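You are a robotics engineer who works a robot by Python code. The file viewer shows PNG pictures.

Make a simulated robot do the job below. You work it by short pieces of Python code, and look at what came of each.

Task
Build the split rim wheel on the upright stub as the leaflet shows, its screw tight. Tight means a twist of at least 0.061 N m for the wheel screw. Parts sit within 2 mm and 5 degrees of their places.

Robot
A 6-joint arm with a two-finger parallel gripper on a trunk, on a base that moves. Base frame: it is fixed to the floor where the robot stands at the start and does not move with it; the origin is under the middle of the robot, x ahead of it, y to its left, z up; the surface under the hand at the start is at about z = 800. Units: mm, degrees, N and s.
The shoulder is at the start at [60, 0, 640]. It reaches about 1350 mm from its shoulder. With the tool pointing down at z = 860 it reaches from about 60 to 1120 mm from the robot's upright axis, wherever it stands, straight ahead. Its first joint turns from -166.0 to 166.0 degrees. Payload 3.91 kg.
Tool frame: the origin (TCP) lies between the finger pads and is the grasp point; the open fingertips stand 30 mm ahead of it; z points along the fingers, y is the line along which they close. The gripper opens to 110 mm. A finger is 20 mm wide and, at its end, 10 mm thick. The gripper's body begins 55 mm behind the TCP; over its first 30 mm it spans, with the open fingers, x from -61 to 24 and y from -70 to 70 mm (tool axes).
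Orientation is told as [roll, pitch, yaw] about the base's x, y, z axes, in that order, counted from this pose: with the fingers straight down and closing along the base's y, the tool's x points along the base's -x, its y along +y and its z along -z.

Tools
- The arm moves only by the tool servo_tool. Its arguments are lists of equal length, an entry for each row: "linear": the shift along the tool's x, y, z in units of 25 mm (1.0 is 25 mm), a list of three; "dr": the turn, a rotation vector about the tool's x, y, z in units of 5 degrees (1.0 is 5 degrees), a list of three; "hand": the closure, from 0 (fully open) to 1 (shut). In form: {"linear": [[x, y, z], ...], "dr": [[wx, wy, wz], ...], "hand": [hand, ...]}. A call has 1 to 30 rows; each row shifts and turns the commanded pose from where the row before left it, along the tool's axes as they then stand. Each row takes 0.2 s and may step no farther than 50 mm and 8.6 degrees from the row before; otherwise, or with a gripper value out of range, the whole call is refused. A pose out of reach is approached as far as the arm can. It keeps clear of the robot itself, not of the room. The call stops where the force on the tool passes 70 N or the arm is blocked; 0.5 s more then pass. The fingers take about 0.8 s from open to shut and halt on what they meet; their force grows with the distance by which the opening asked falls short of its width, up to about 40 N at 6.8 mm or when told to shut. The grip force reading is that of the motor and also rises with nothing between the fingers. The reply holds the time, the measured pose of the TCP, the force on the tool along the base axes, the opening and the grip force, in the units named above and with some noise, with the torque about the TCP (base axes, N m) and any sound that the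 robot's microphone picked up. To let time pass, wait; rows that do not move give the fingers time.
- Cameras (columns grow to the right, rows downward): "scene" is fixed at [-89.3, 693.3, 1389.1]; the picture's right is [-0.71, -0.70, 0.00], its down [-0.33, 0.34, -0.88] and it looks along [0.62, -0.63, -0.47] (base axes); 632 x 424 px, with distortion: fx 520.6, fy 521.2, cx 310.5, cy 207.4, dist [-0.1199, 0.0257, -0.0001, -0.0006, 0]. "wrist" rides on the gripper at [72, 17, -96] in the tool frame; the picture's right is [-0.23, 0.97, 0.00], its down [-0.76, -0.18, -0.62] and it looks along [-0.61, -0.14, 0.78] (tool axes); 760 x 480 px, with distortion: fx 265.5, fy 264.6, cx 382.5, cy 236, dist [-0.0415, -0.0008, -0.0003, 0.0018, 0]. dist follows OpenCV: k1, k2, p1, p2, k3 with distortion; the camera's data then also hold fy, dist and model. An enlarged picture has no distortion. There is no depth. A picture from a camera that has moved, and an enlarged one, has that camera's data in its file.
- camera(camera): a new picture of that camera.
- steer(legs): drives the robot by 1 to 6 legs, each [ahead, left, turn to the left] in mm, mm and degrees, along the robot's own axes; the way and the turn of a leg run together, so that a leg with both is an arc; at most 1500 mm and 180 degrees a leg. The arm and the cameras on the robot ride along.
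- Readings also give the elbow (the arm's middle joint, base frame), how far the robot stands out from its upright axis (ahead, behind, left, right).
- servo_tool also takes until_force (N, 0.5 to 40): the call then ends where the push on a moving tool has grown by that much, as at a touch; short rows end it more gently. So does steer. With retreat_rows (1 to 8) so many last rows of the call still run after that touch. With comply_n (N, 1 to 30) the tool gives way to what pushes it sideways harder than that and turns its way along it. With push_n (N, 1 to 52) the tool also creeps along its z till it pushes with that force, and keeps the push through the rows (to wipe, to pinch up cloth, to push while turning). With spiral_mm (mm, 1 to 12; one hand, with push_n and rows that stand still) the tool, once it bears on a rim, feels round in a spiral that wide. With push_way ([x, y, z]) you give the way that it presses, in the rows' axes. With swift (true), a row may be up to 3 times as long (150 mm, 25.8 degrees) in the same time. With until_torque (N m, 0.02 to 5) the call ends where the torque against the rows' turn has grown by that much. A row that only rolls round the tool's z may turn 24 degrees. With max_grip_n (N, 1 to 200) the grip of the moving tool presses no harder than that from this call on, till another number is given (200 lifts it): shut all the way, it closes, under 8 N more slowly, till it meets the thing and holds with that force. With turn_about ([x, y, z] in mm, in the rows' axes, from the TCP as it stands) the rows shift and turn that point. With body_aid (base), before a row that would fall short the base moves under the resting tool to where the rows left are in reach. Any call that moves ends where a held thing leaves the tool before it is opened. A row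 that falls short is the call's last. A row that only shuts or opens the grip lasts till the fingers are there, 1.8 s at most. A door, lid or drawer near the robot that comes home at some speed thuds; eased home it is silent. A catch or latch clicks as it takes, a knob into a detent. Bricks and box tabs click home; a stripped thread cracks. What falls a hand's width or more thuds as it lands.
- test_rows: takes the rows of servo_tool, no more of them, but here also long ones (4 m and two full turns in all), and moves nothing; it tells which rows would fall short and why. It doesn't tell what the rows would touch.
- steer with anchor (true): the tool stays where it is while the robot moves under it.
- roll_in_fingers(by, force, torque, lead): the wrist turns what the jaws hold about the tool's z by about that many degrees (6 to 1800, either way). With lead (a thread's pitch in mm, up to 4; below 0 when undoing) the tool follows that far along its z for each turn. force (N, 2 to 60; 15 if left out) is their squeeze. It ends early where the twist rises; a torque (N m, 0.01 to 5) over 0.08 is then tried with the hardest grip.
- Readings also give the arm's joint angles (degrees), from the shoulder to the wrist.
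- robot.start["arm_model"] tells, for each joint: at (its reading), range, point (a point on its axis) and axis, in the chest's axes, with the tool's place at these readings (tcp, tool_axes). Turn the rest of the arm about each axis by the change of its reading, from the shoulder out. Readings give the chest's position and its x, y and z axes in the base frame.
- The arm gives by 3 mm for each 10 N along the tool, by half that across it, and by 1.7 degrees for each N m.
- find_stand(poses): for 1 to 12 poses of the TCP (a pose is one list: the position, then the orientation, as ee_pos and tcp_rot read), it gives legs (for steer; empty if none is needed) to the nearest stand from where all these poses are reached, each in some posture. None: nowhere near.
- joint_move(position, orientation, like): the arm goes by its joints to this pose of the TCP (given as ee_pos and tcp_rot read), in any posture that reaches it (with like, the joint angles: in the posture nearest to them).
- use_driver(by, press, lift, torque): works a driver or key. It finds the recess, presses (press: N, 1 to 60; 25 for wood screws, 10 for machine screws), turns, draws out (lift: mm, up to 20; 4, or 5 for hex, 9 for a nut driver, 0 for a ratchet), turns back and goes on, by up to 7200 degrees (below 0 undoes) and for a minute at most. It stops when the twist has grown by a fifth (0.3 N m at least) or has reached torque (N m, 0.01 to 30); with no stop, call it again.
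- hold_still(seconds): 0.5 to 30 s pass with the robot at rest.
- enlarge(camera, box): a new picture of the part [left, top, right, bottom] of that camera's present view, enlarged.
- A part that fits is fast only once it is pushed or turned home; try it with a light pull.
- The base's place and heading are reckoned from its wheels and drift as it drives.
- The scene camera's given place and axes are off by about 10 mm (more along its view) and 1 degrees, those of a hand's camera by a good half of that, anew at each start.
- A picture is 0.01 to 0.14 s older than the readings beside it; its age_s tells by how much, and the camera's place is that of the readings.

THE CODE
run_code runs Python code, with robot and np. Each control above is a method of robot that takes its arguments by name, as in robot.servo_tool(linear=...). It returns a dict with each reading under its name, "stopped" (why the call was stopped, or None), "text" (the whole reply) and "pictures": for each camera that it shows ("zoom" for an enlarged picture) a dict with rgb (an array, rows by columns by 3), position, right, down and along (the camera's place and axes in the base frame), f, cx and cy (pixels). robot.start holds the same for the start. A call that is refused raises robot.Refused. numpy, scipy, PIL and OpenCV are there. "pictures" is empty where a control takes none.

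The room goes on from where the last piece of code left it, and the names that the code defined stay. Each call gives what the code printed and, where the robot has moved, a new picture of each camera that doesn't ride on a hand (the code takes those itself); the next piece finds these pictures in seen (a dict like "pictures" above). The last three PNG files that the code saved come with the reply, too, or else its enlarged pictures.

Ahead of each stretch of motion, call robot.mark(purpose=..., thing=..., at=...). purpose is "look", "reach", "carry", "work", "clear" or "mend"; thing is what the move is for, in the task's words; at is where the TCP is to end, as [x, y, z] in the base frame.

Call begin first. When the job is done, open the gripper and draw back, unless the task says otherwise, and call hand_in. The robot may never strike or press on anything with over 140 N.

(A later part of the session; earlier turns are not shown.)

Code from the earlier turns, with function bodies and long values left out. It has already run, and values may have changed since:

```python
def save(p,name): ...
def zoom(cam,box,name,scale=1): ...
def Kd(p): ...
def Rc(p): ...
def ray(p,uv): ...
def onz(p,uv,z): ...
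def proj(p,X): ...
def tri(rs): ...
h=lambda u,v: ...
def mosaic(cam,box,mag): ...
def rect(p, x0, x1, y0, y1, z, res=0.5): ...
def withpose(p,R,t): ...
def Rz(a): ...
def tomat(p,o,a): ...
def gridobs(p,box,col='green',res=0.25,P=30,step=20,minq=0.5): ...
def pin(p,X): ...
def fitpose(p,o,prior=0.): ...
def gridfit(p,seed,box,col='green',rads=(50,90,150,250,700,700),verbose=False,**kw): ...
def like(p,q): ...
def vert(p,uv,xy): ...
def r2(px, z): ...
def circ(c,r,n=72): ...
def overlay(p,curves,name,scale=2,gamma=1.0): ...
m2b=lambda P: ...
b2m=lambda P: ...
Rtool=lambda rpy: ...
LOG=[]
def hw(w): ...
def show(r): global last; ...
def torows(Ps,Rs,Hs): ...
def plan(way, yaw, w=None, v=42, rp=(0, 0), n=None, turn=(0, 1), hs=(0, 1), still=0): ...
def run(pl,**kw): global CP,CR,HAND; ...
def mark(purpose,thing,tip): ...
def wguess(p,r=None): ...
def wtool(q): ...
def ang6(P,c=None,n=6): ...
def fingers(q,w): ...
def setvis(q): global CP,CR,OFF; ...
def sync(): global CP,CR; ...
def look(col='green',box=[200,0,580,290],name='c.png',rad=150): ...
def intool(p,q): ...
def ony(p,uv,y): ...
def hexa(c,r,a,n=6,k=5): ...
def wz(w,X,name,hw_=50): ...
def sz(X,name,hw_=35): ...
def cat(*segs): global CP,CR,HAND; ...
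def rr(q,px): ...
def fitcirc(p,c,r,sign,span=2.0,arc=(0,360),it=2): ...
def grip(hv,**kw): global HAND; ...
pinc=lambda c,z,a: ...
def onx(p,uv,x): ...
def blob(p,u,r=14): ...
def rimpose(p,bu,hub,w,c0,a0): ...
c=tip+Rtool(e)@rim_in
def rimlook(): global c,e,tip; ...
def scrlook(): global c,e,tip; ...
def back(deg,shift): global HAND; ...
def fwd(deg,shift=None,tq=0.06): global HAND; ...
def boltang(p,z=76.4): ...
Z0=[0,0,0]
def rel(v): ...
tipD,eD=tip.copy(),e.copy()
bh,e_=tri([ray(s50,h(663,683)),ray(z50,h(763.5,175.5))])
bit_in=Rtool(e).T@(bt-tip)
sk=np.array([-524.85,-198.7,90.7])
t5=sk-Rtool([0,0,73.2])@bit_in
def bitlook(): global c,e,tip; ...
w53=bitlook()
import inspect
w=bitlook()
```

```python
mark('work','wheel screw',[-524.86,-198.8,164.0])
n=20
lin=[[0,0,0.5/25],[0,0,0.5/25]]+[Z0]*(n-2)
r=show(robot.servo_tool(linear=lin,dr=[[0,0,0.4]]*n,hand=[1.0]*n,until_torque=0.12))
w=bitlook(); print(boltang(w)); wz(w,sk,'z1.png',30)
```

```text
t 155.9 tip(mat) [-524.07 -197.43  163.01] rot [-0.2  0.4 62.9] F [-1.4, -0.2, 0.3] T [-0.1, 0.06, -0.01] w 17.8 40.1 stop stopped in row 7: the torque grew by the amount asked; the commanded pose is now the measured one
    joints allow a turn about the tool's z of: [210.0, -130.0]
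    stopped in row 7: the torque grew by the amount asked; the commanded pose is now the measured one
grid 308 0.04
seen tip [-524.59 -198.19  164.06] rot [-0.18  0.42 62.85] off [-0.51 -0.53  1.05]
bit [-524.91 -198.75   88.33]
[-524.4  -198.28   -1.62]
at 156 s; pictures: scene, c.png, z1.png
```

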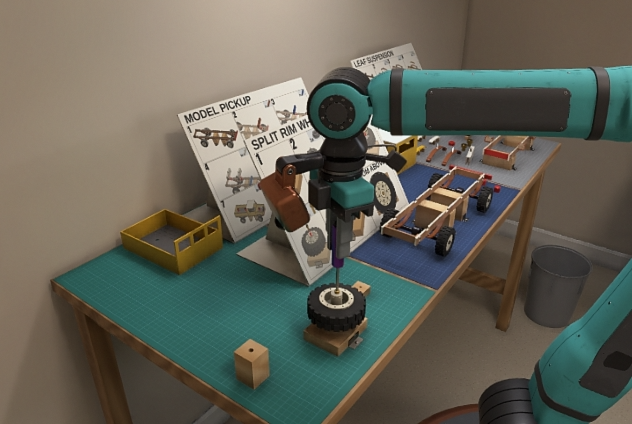

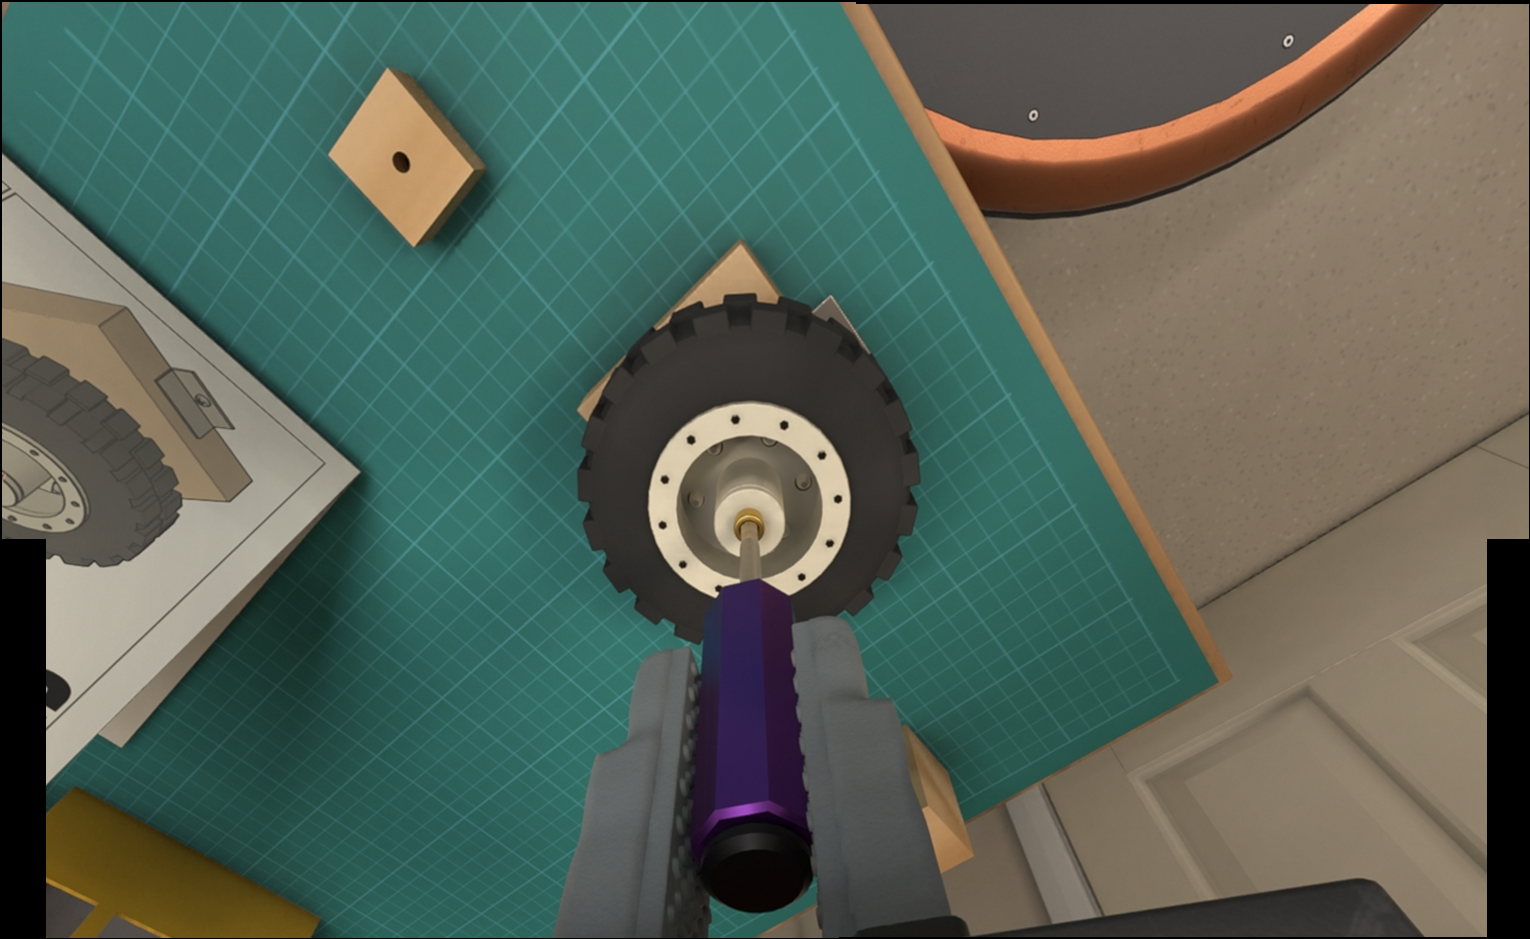

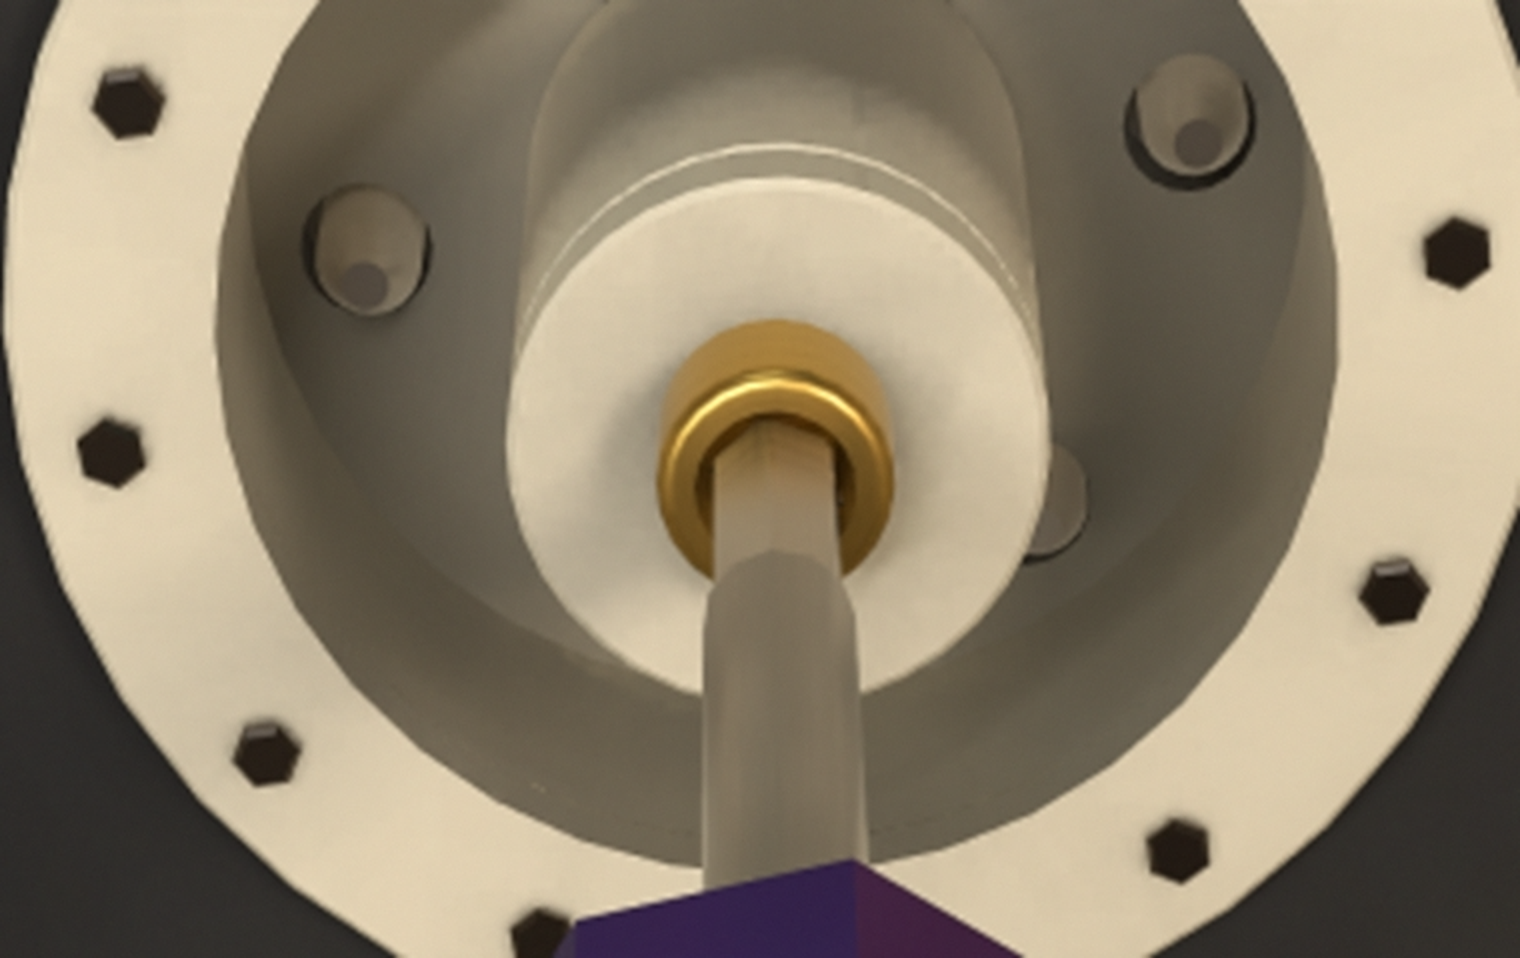

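```python
n=4
lin=[[0,0,0.5/25],[0,0,0.5/25]]+[Z0]*(n-2+4)
r=show(robot.servo_tool(linear=lin,dr=[[0,0,0.2]]*n+[Z0]*4,hand=[1.0]*(n+4),until_torque=0.18))
print(r['text'])
w=bitlook(); print(boltang(w)); wz(w,sk,'z1.png',30)
```

```text
t 158.4 tip(mat) [-524.35 -197.28  163.01] rot [-0.3  0.4 59.4] F [-1.0, -1.6, 3.2] T [-0.1, 0.08, 0.09] w 17.8 40.3 stop None
    mean force: [0.25, -1.69, 2.61]
    joints allow a turn about the tool's z of: [200.0, -130.0]
t: 158.4
ee_pos: [349.1, 177.7, 993.4]
tcp_rot: [-0.3, 0.4, 67.7]
contact_force: [-1.0, -1.6, 3.2]
mean force: [0.25, -1.69, 2.61]
torque: [-0.1, 0.08, 0.09]
grip_width: 17.8
grasp_force: 40.3
joint angles: [-32.1, -25.2, 0.0, 119.6, -0.6, 85.5, -35.5]
elbow: [-117.7, -112.0, 1196.0]
joints allow a turn about the tool's z of: [200.0, -130.0]
robot x, y, heading: [1.4, 1.6, 0.1]
stands out: [429.0, 305.0, 305.0, 305.0]
chest position: [60.5, -0.9, 638.9]
chest axes: [[1.0, 0.0, -0.0009], [0.0, 1.0, 0.0002], [0.0009, -0.0002, 1.0]]
grid 307 0.04
seen tip [-524.79 -198.04  164.05] rot [-0.39  0.43 59.33] off [-0.49 -0.45  1.04]
bit [-524.91 -198.74   88.33]
[-524.45 -198.31   -1.83]
at 158 s; pictures: scene, c.png, z1.png
```

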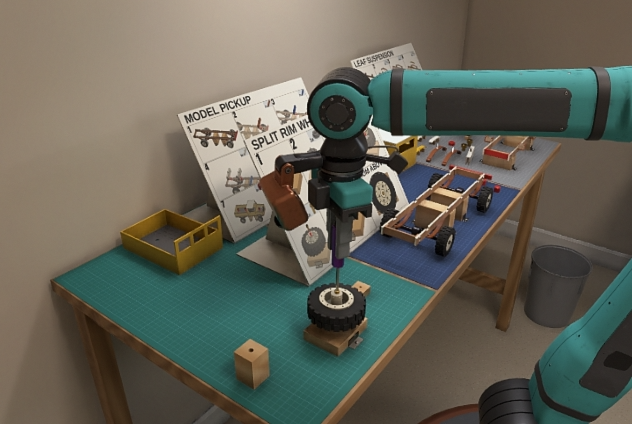

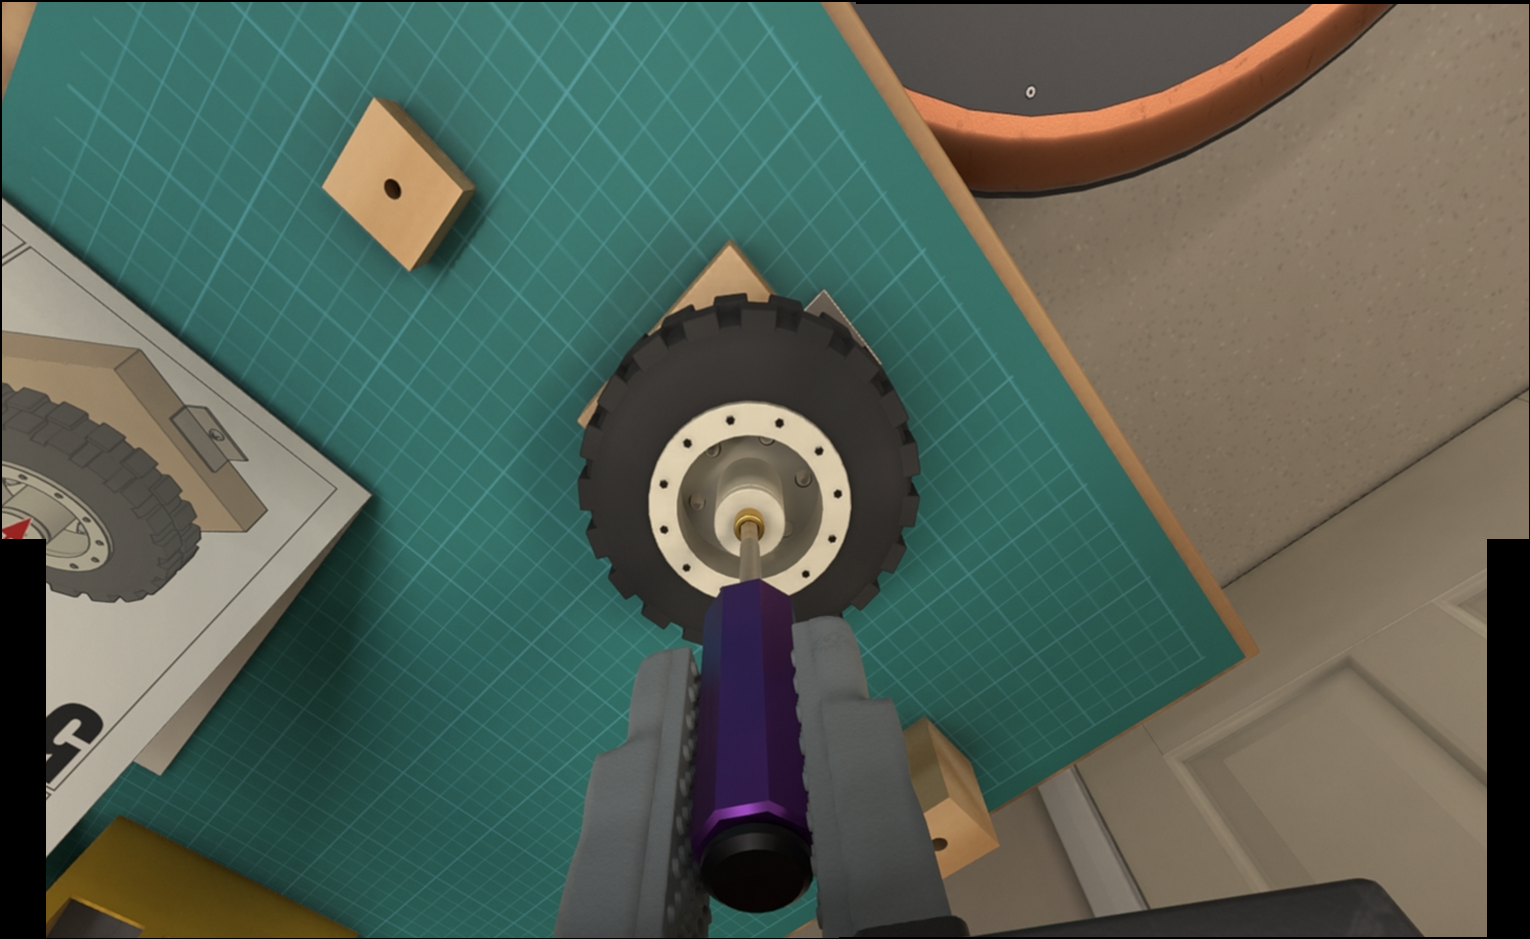

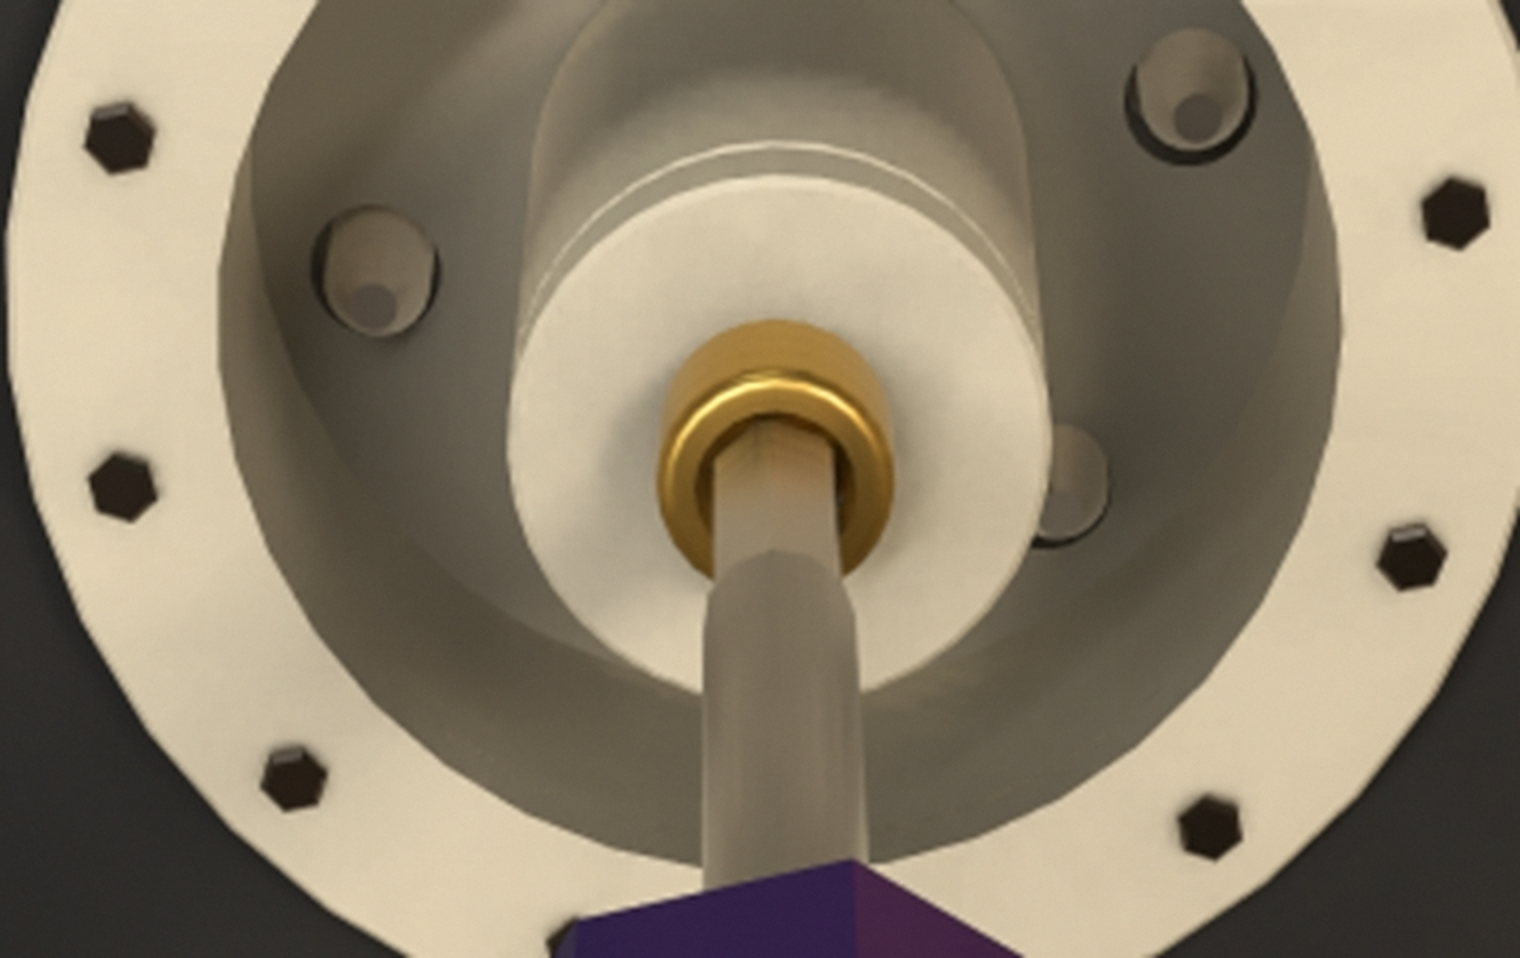

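```python
r=robot.camera(camera='wrist'); print(r.keys()); print(r['text'][:400])
```

```text
dict_keys(['stopped', 'text', 'taken', 'pictures'])
taken
at 158 s; pictures: none, as the robot has not moved
```

```python
T=[]
for i in range(4):
    r=robot.hold_still(seconds=0.5); T.append(r['torque']); print(r['t'],r['torque'],r['contact_force'])
print(np.mean(T,0))
```

```text
158.9 [-0.14, -0.02, 0.09] [-0.5, -1.5, 2.8]
159.4 [-0.16, -0.04, 0.1] [1.4, -2.3, 1.5]
159.9 [-0.12, 0.04, 0.05] [-0.2, -1.3, 1.9]
160.5 [-0.09, 0.0, 0.06] [0.3, -1.2, 2.6]
[-0.13 -0.    0.07]
at 160 s; pictures: scene
```

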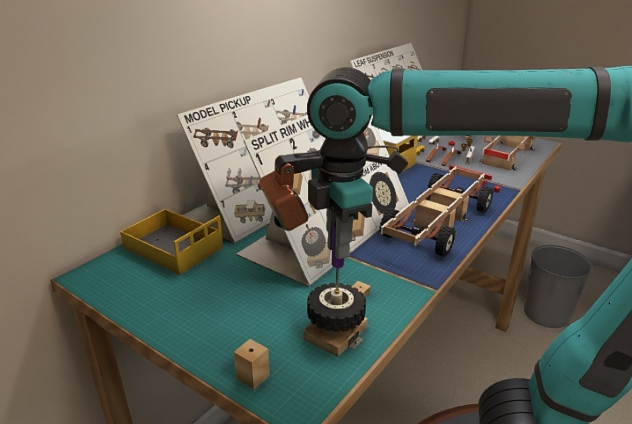

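```python
n=7
r=show(robot.servo_tool(linear=[Z0]*(n+2),dr=[[0,0,0.3]]*n+[Z0]*2,hand=[1.0]*(n+2),until_torque=0.11))
T=[r['torque']]
for i in range(2):
    r=robot.hold_still(seconds=0.5); T.append(r['torque']); print(r['t'],r['torque'],r['contact_force'])
print(np.mean(T,0))
w=bitlook(); print(boltang(w)); wz(w,sk,'z1.png',30)
```

```text
t 163.1 tip(mat) [-524.49 -197.57  162.91] rot [-0.3  0.  49.1] F [0.9, 0.3, 3.7] T [0.06, -0.1, 0.16] w 17.8 39.7 stop None
    mean force: [1.47, -0.29, 2.56]
    joints allow a turn about the tool's z of: [190.0, -140.0]
163.6 [0.0, -0.13, 0.17] [1.0, -0.4, 2.9]
164.1 [0.0, -0.08, 0.13] [2.1, -0.3, 2.6]
[ 0.02 -0.1   0.15]
grid 307 0.039
seen tip [-524.92 -198.26  164.02] rot [-0.44  0.16 48.99] off [-0.55 -0.48  1.11]
bit [-524.88 -198.7    88.29]
[-524.43 -198.28   -2.57]
at 164 s; pictures: scene, c.png, z1.png
```

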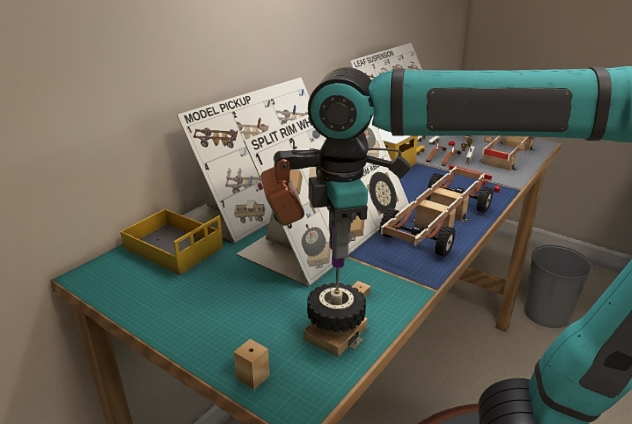

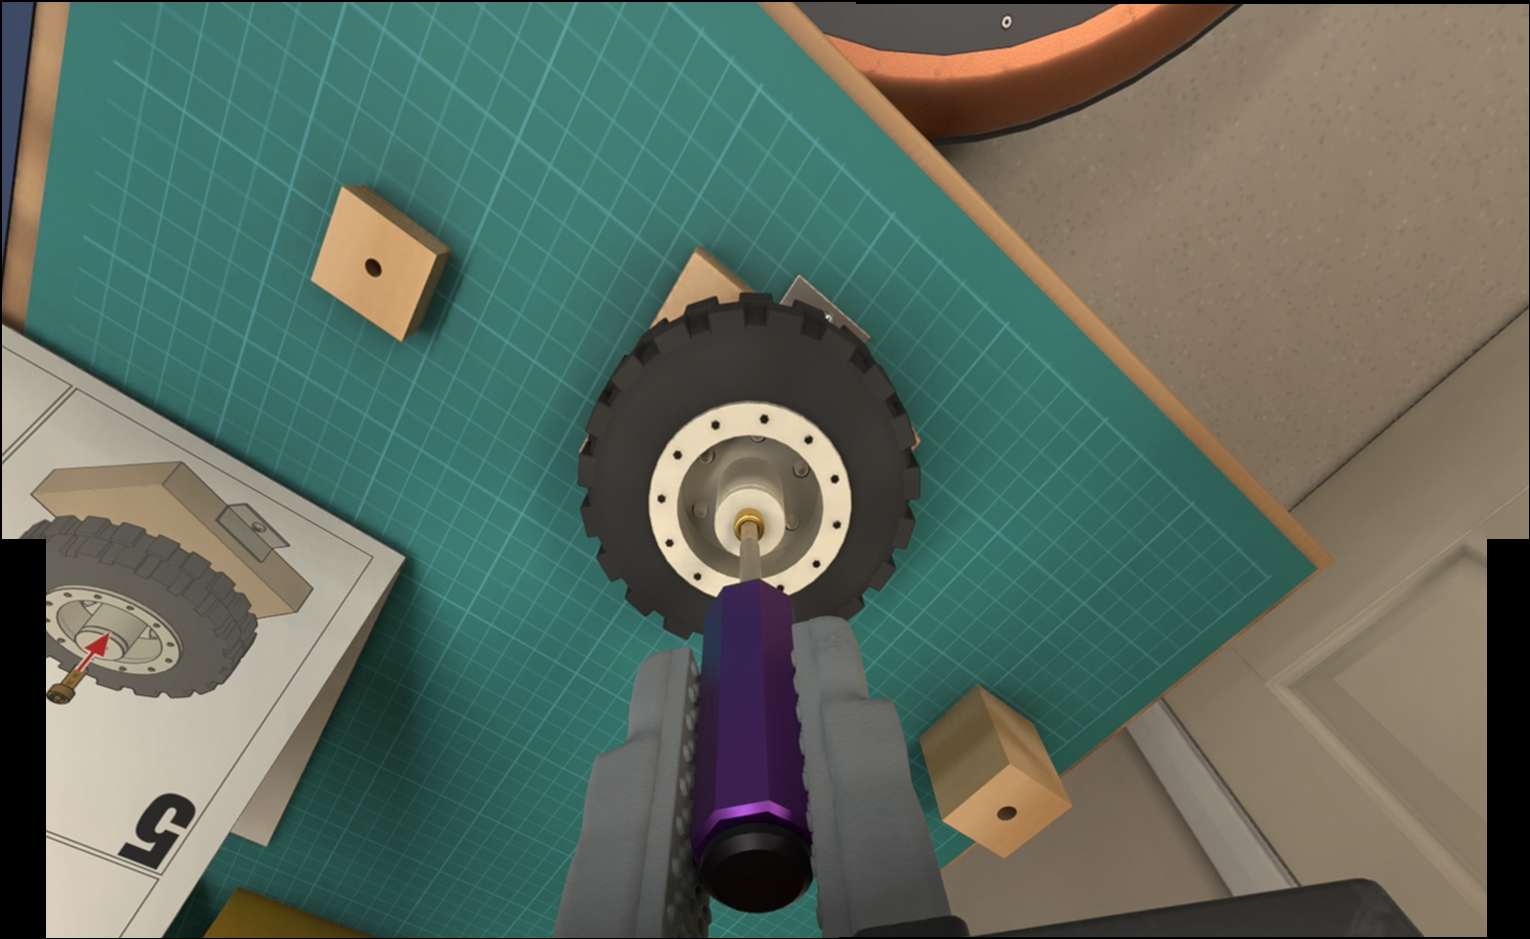

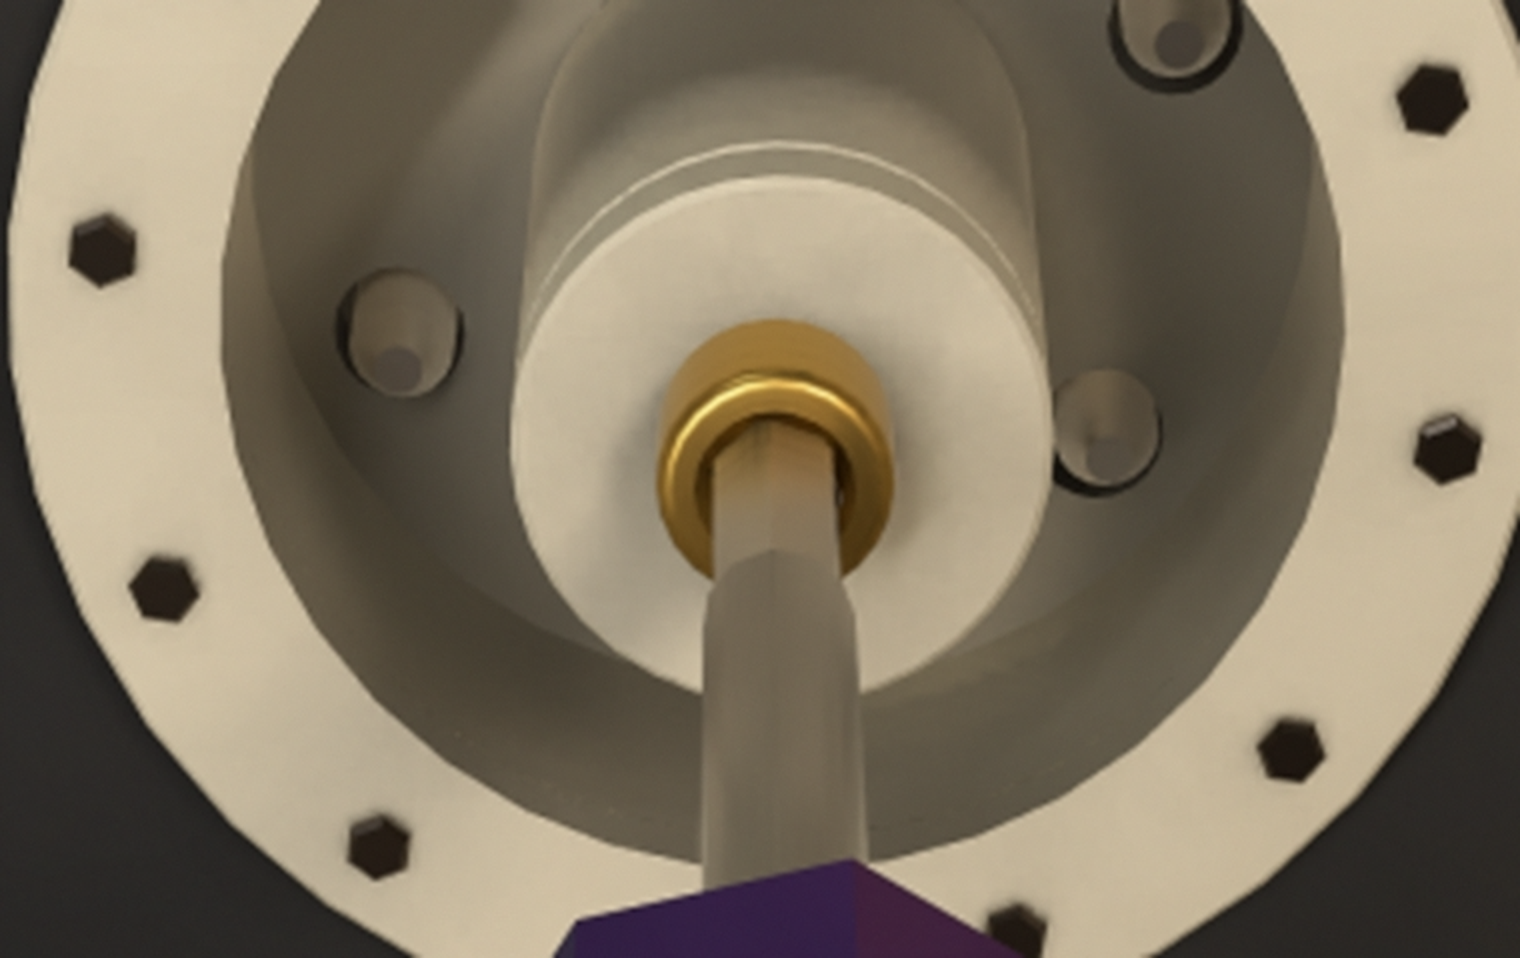

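```python
print(bh, bit_in, tipD, eD)
Rh=Rtool([0,0,67.3])
tH=np.array([bh[0],bh[1],0])-Rh@bit_in; tH[2]=142
print(tH)
mark('carry','hex driver',tH)
r=show(robot.servo_tool(linear=[[0,0,-0.5/25],[0,0,-1.5/25],[0,0,-4/25],[0,0,-8/25]],dr=[[0,0,-0.35],[0,0,-0.1],Z0,Z0],hand=[1.0]*4))
w=bitlook(); print(boltang(w)); wz(w,sk,'z1.png',30)
```

```text
[-479.91  -38.74   56.02] [ 0.1   0.26 75.73] [-479.14  -38.79   80.27] [ 0.08  0.03 67.27]
[-479.63  -38.76  142.  ]
t 165.5 tip(mat) [-523.84 -197.26  176.41] rot [-0.4  0.2 50.9] F [0.0, 0.2, -0.5] T [0.03, 0.01, -0.02] w 17.8 39.9 stop None
    joints allow a turn about the tool's z of: [200.0, -140.0]
grid 311 0.041
seen tip [-524.92 -198.55  177.5 ] rot [-0.41  0.3  51.06] off [-1.15 -1.03  1.08]
bit [-525.01 -199.11  101.77]
[-524.4  -198.29   -2.54]
at 166 s; pictures: scene, c.png, z1.png
```

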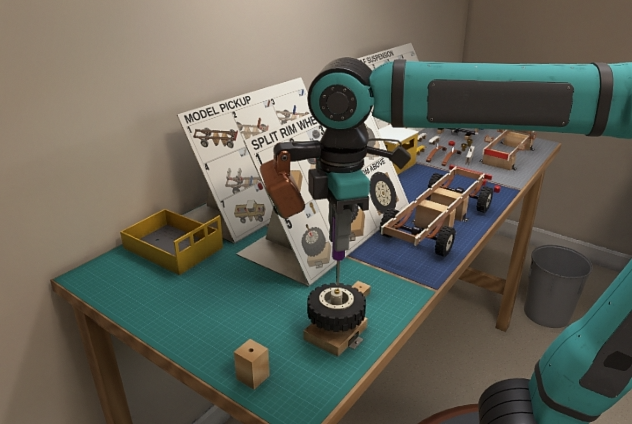

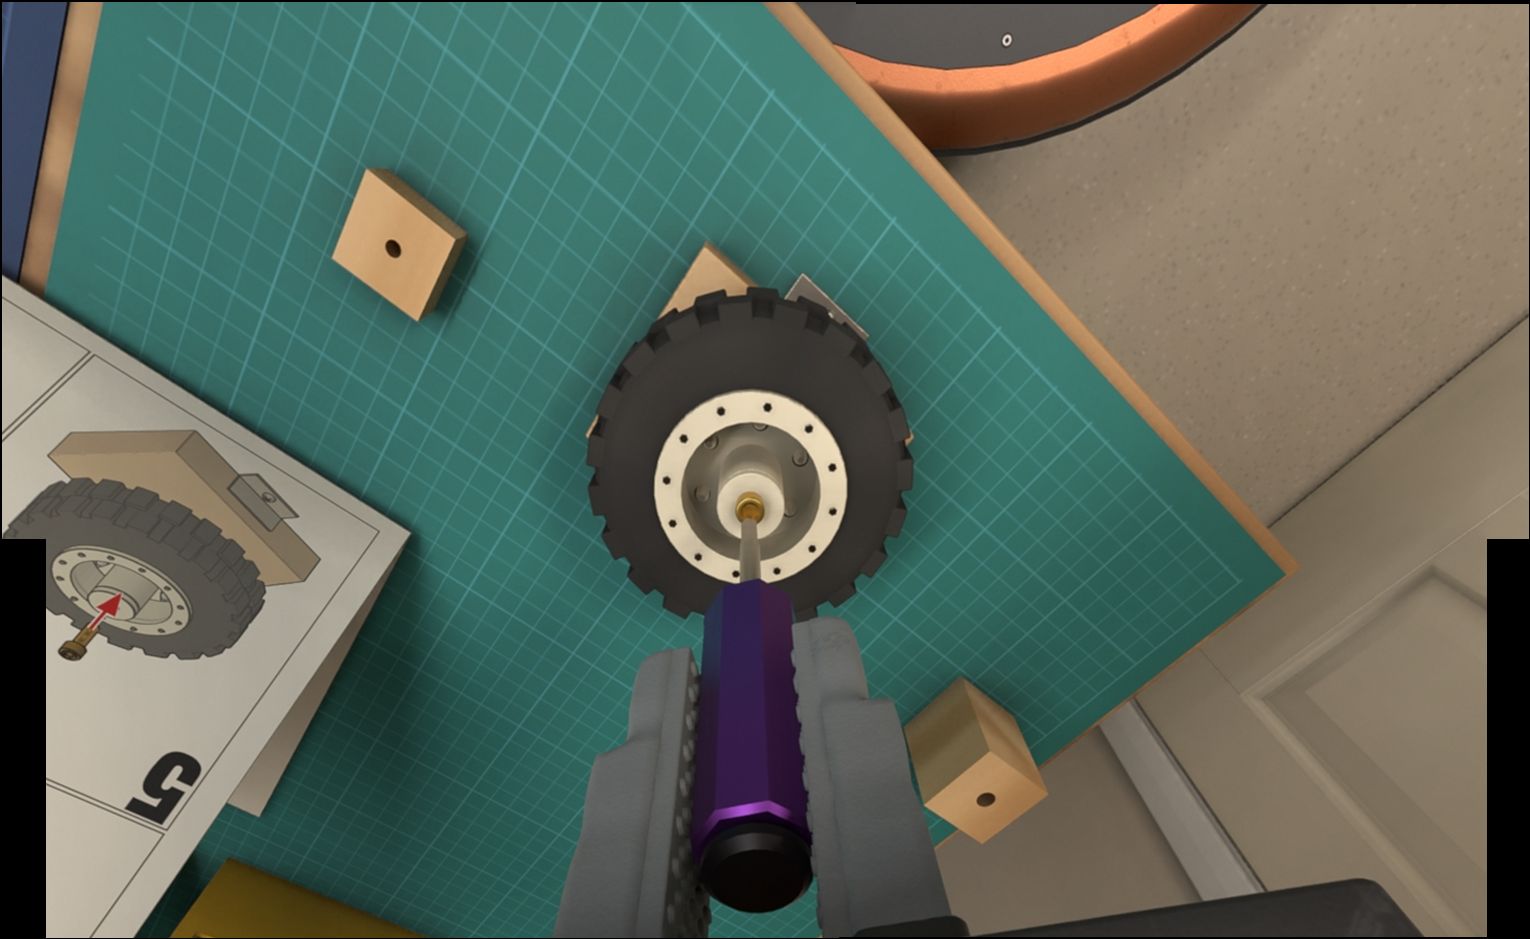

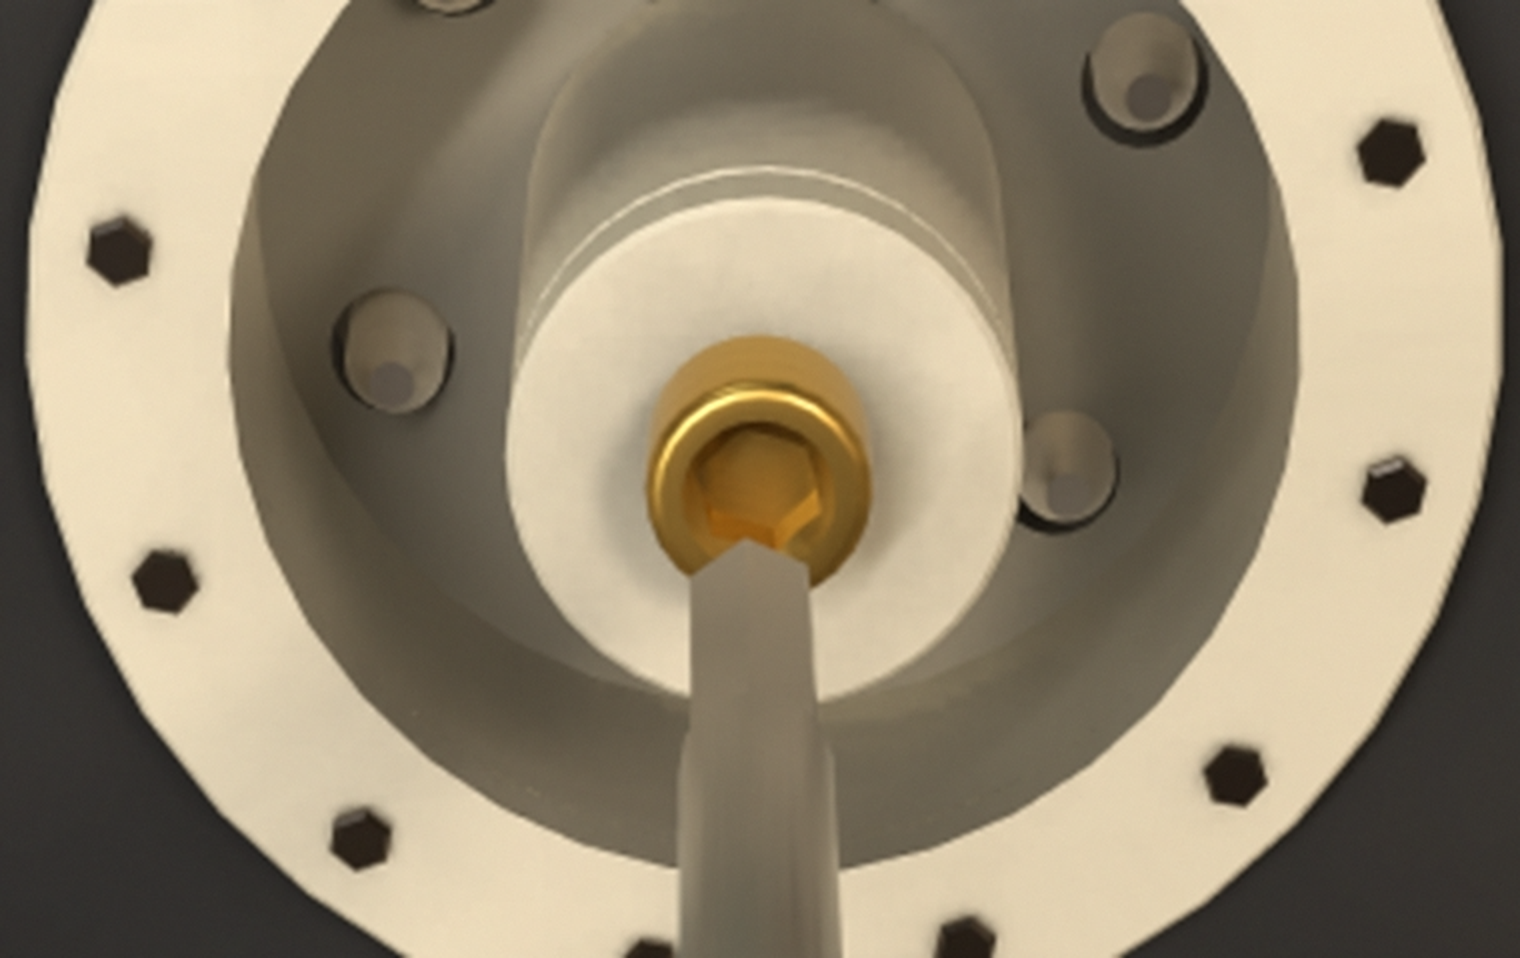

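```python
wtop=w
HAND=1.0
run(plan([[-490,-70,186],tH],67.3,v=36))
w=bitlook(); print('bit - hole',c-bh); wz(w,bh,'z1.png',30)
```

```text
t 167.6 tip(mat) [-478.44  -36.33  142.61] rot [ 0.3 -0.4 67.1] F [0.3, 0.0, -0.5] T [-0.01, 0.02, -0.02] w 17.8 40.0 stop None
    joints allow a turn about the tool's z of: [200.0, -140.0]
grid 388 0.06
seen tip [-479.6   -37.06  142.27] rot [ 0.31 -0.28 67.13] off [-1.08 -0.93 -0.34]
bit [-480.11  -36.54   66.55]
bit - hole [-0.2   2.2  10.53]
at 168 s; pictures: scene, c.png, z1.png
```

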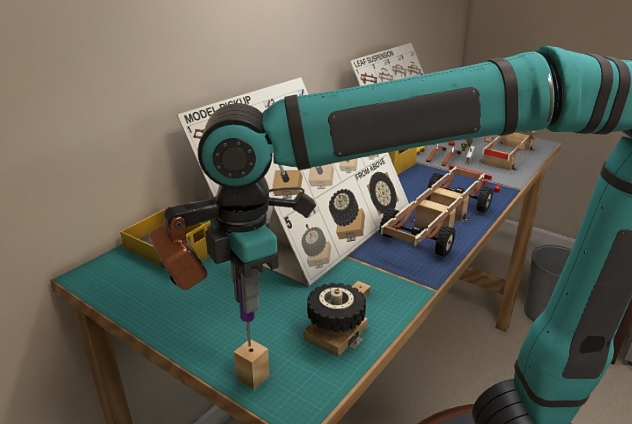

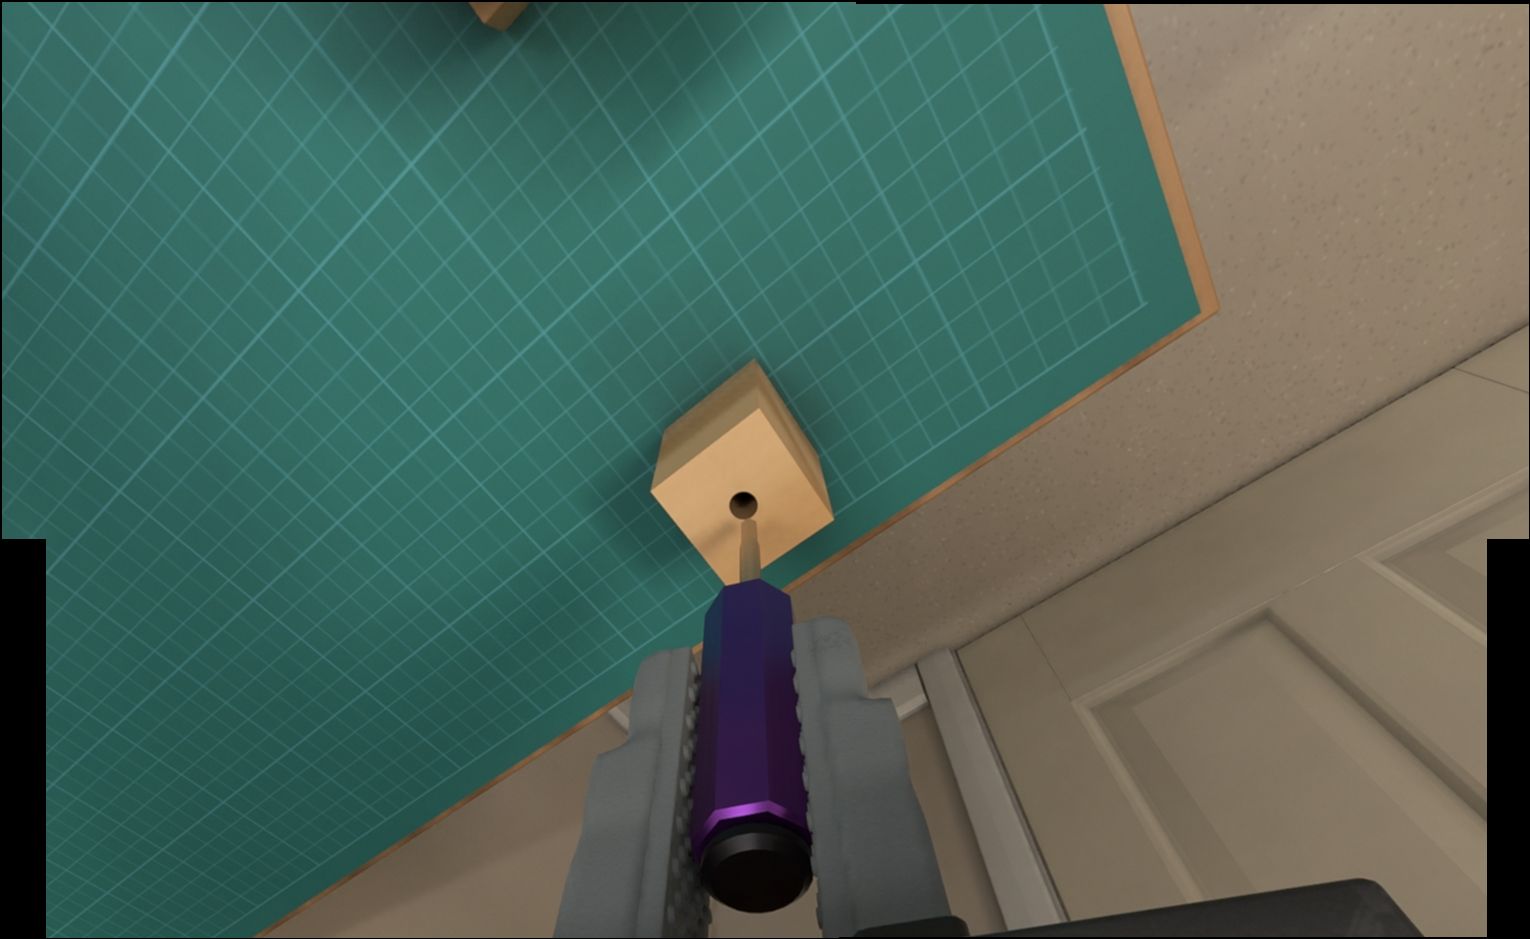

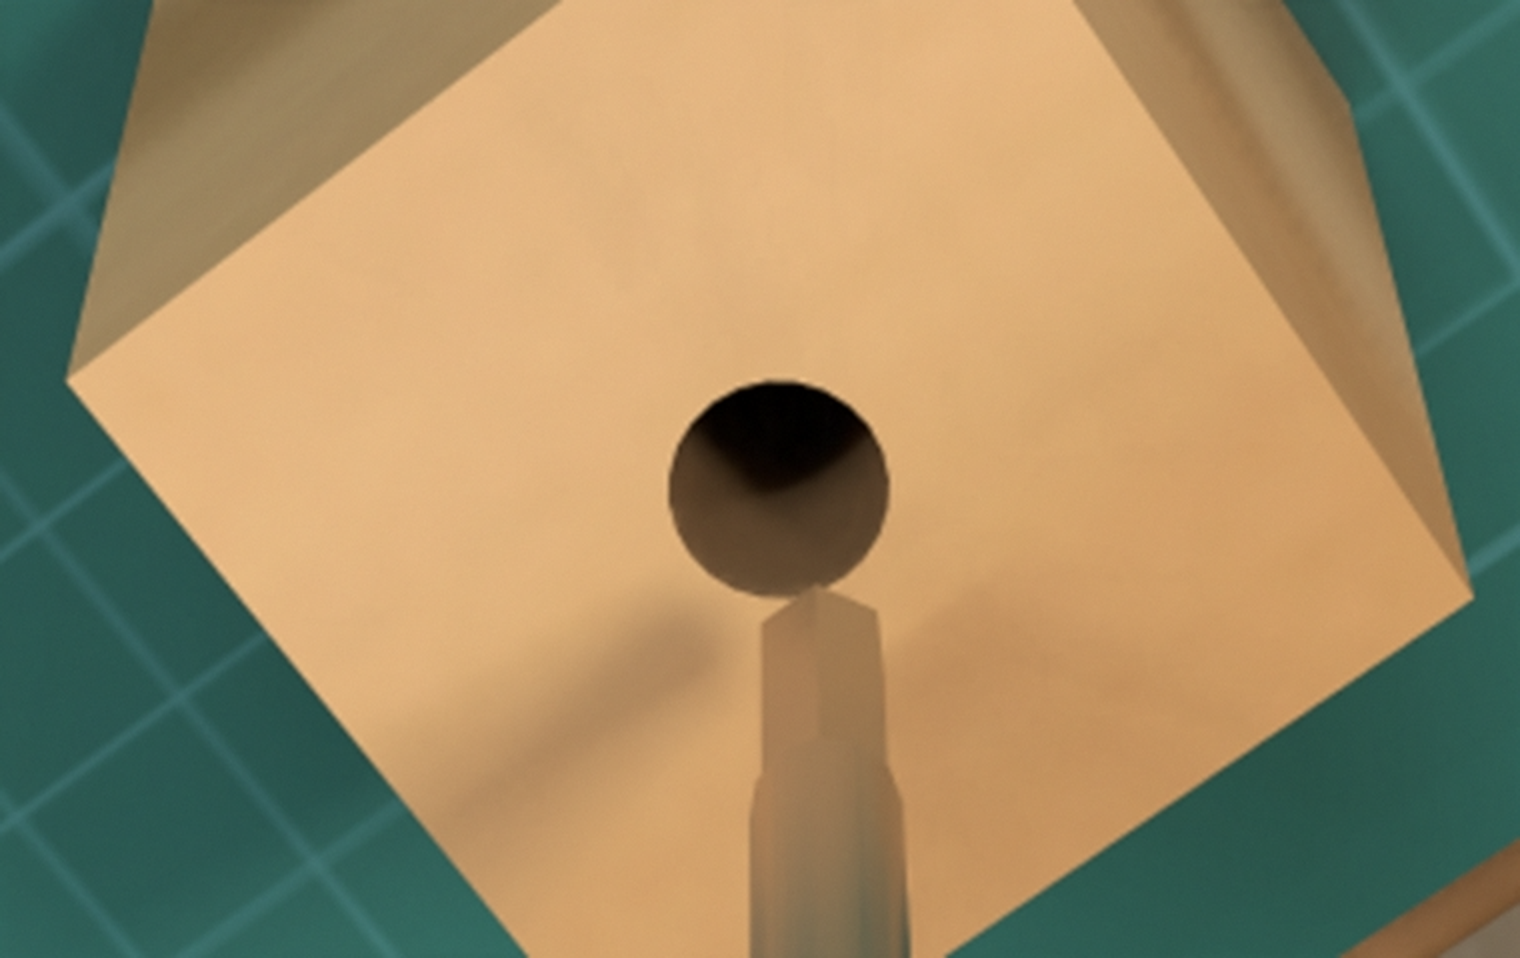

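```python
g=np.asarray(w['rgb'],float).sum(2)
uv=proj(w,np.array([bh]))[0]; print(uv)
u0,v0=int(round(uv[0])),int(round(uv[1]))
sub=g[v0-11:v0+12,u0-11:u0+12]; bg=np.median(sub[0]); m=np.clip((bg*0.9-sub)/(bg*0.9-230),0,1)
yy,xx=np.mgrid[v0-11:v0+12,u0-11:u0+12]; cu,cv=(m*xx).sum()/m.sum(),(m*yy).sum()/m.sum(); print(cu,cv)
from scipy.optimize import least_squares
hx=least_squares(lambda x:proj(w,np.array([[x[0],x[1],55.8]]))[0]-[cu,cv],bh[:2]).x; print('hole',hx)
d=np.r_[hx,0]-np.r_[c[:2],0]; print(d)
if np.linalg.norm(hx-bh[:2])<1.2:
    mark('carry','hex driver',[tH[0],tH[1],80.5])
    r=show(robot.servo_tool(linear=[rel(d*0.4+[0,0,-3]),rel(d*0.3+[0,0,-3]),rel([0,0,-1.5])],dr=[Z0]*3,hand=[1.0]*3))
    w=bitlook(); print('bit - hole',c-np.r_[hx,55.8]); wz(w,bh,'z1.png',30)
```

```text
[743.54 504.99]
744.4446764139336 508.75853568122847
hole [-479.45  -37.68]
[ 0.66 -1.14  0.  ]
t 168.6 tip(mat) [-478.19  -36.06  133.51] rot [ 0.2 -0.4 67.1] F [0.1, 0.5, -0.7] T [0.02, -0.02, 0.02] w 17.8 40.2 stop None
    joints allow a turn about the tool's z of: [200.0, -140.0]
grid 380 0.058
seen tip [-480.    -37.13  134.46] rot [ 0.28 -0.33 67.12] off [-1.73 -1.29  0.95]
bit [-480.44  -36.58   58.73]
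bit - hole [-1.    1.1   2.93]
at 169 s; pictures: scene, c.png, z1.png
```

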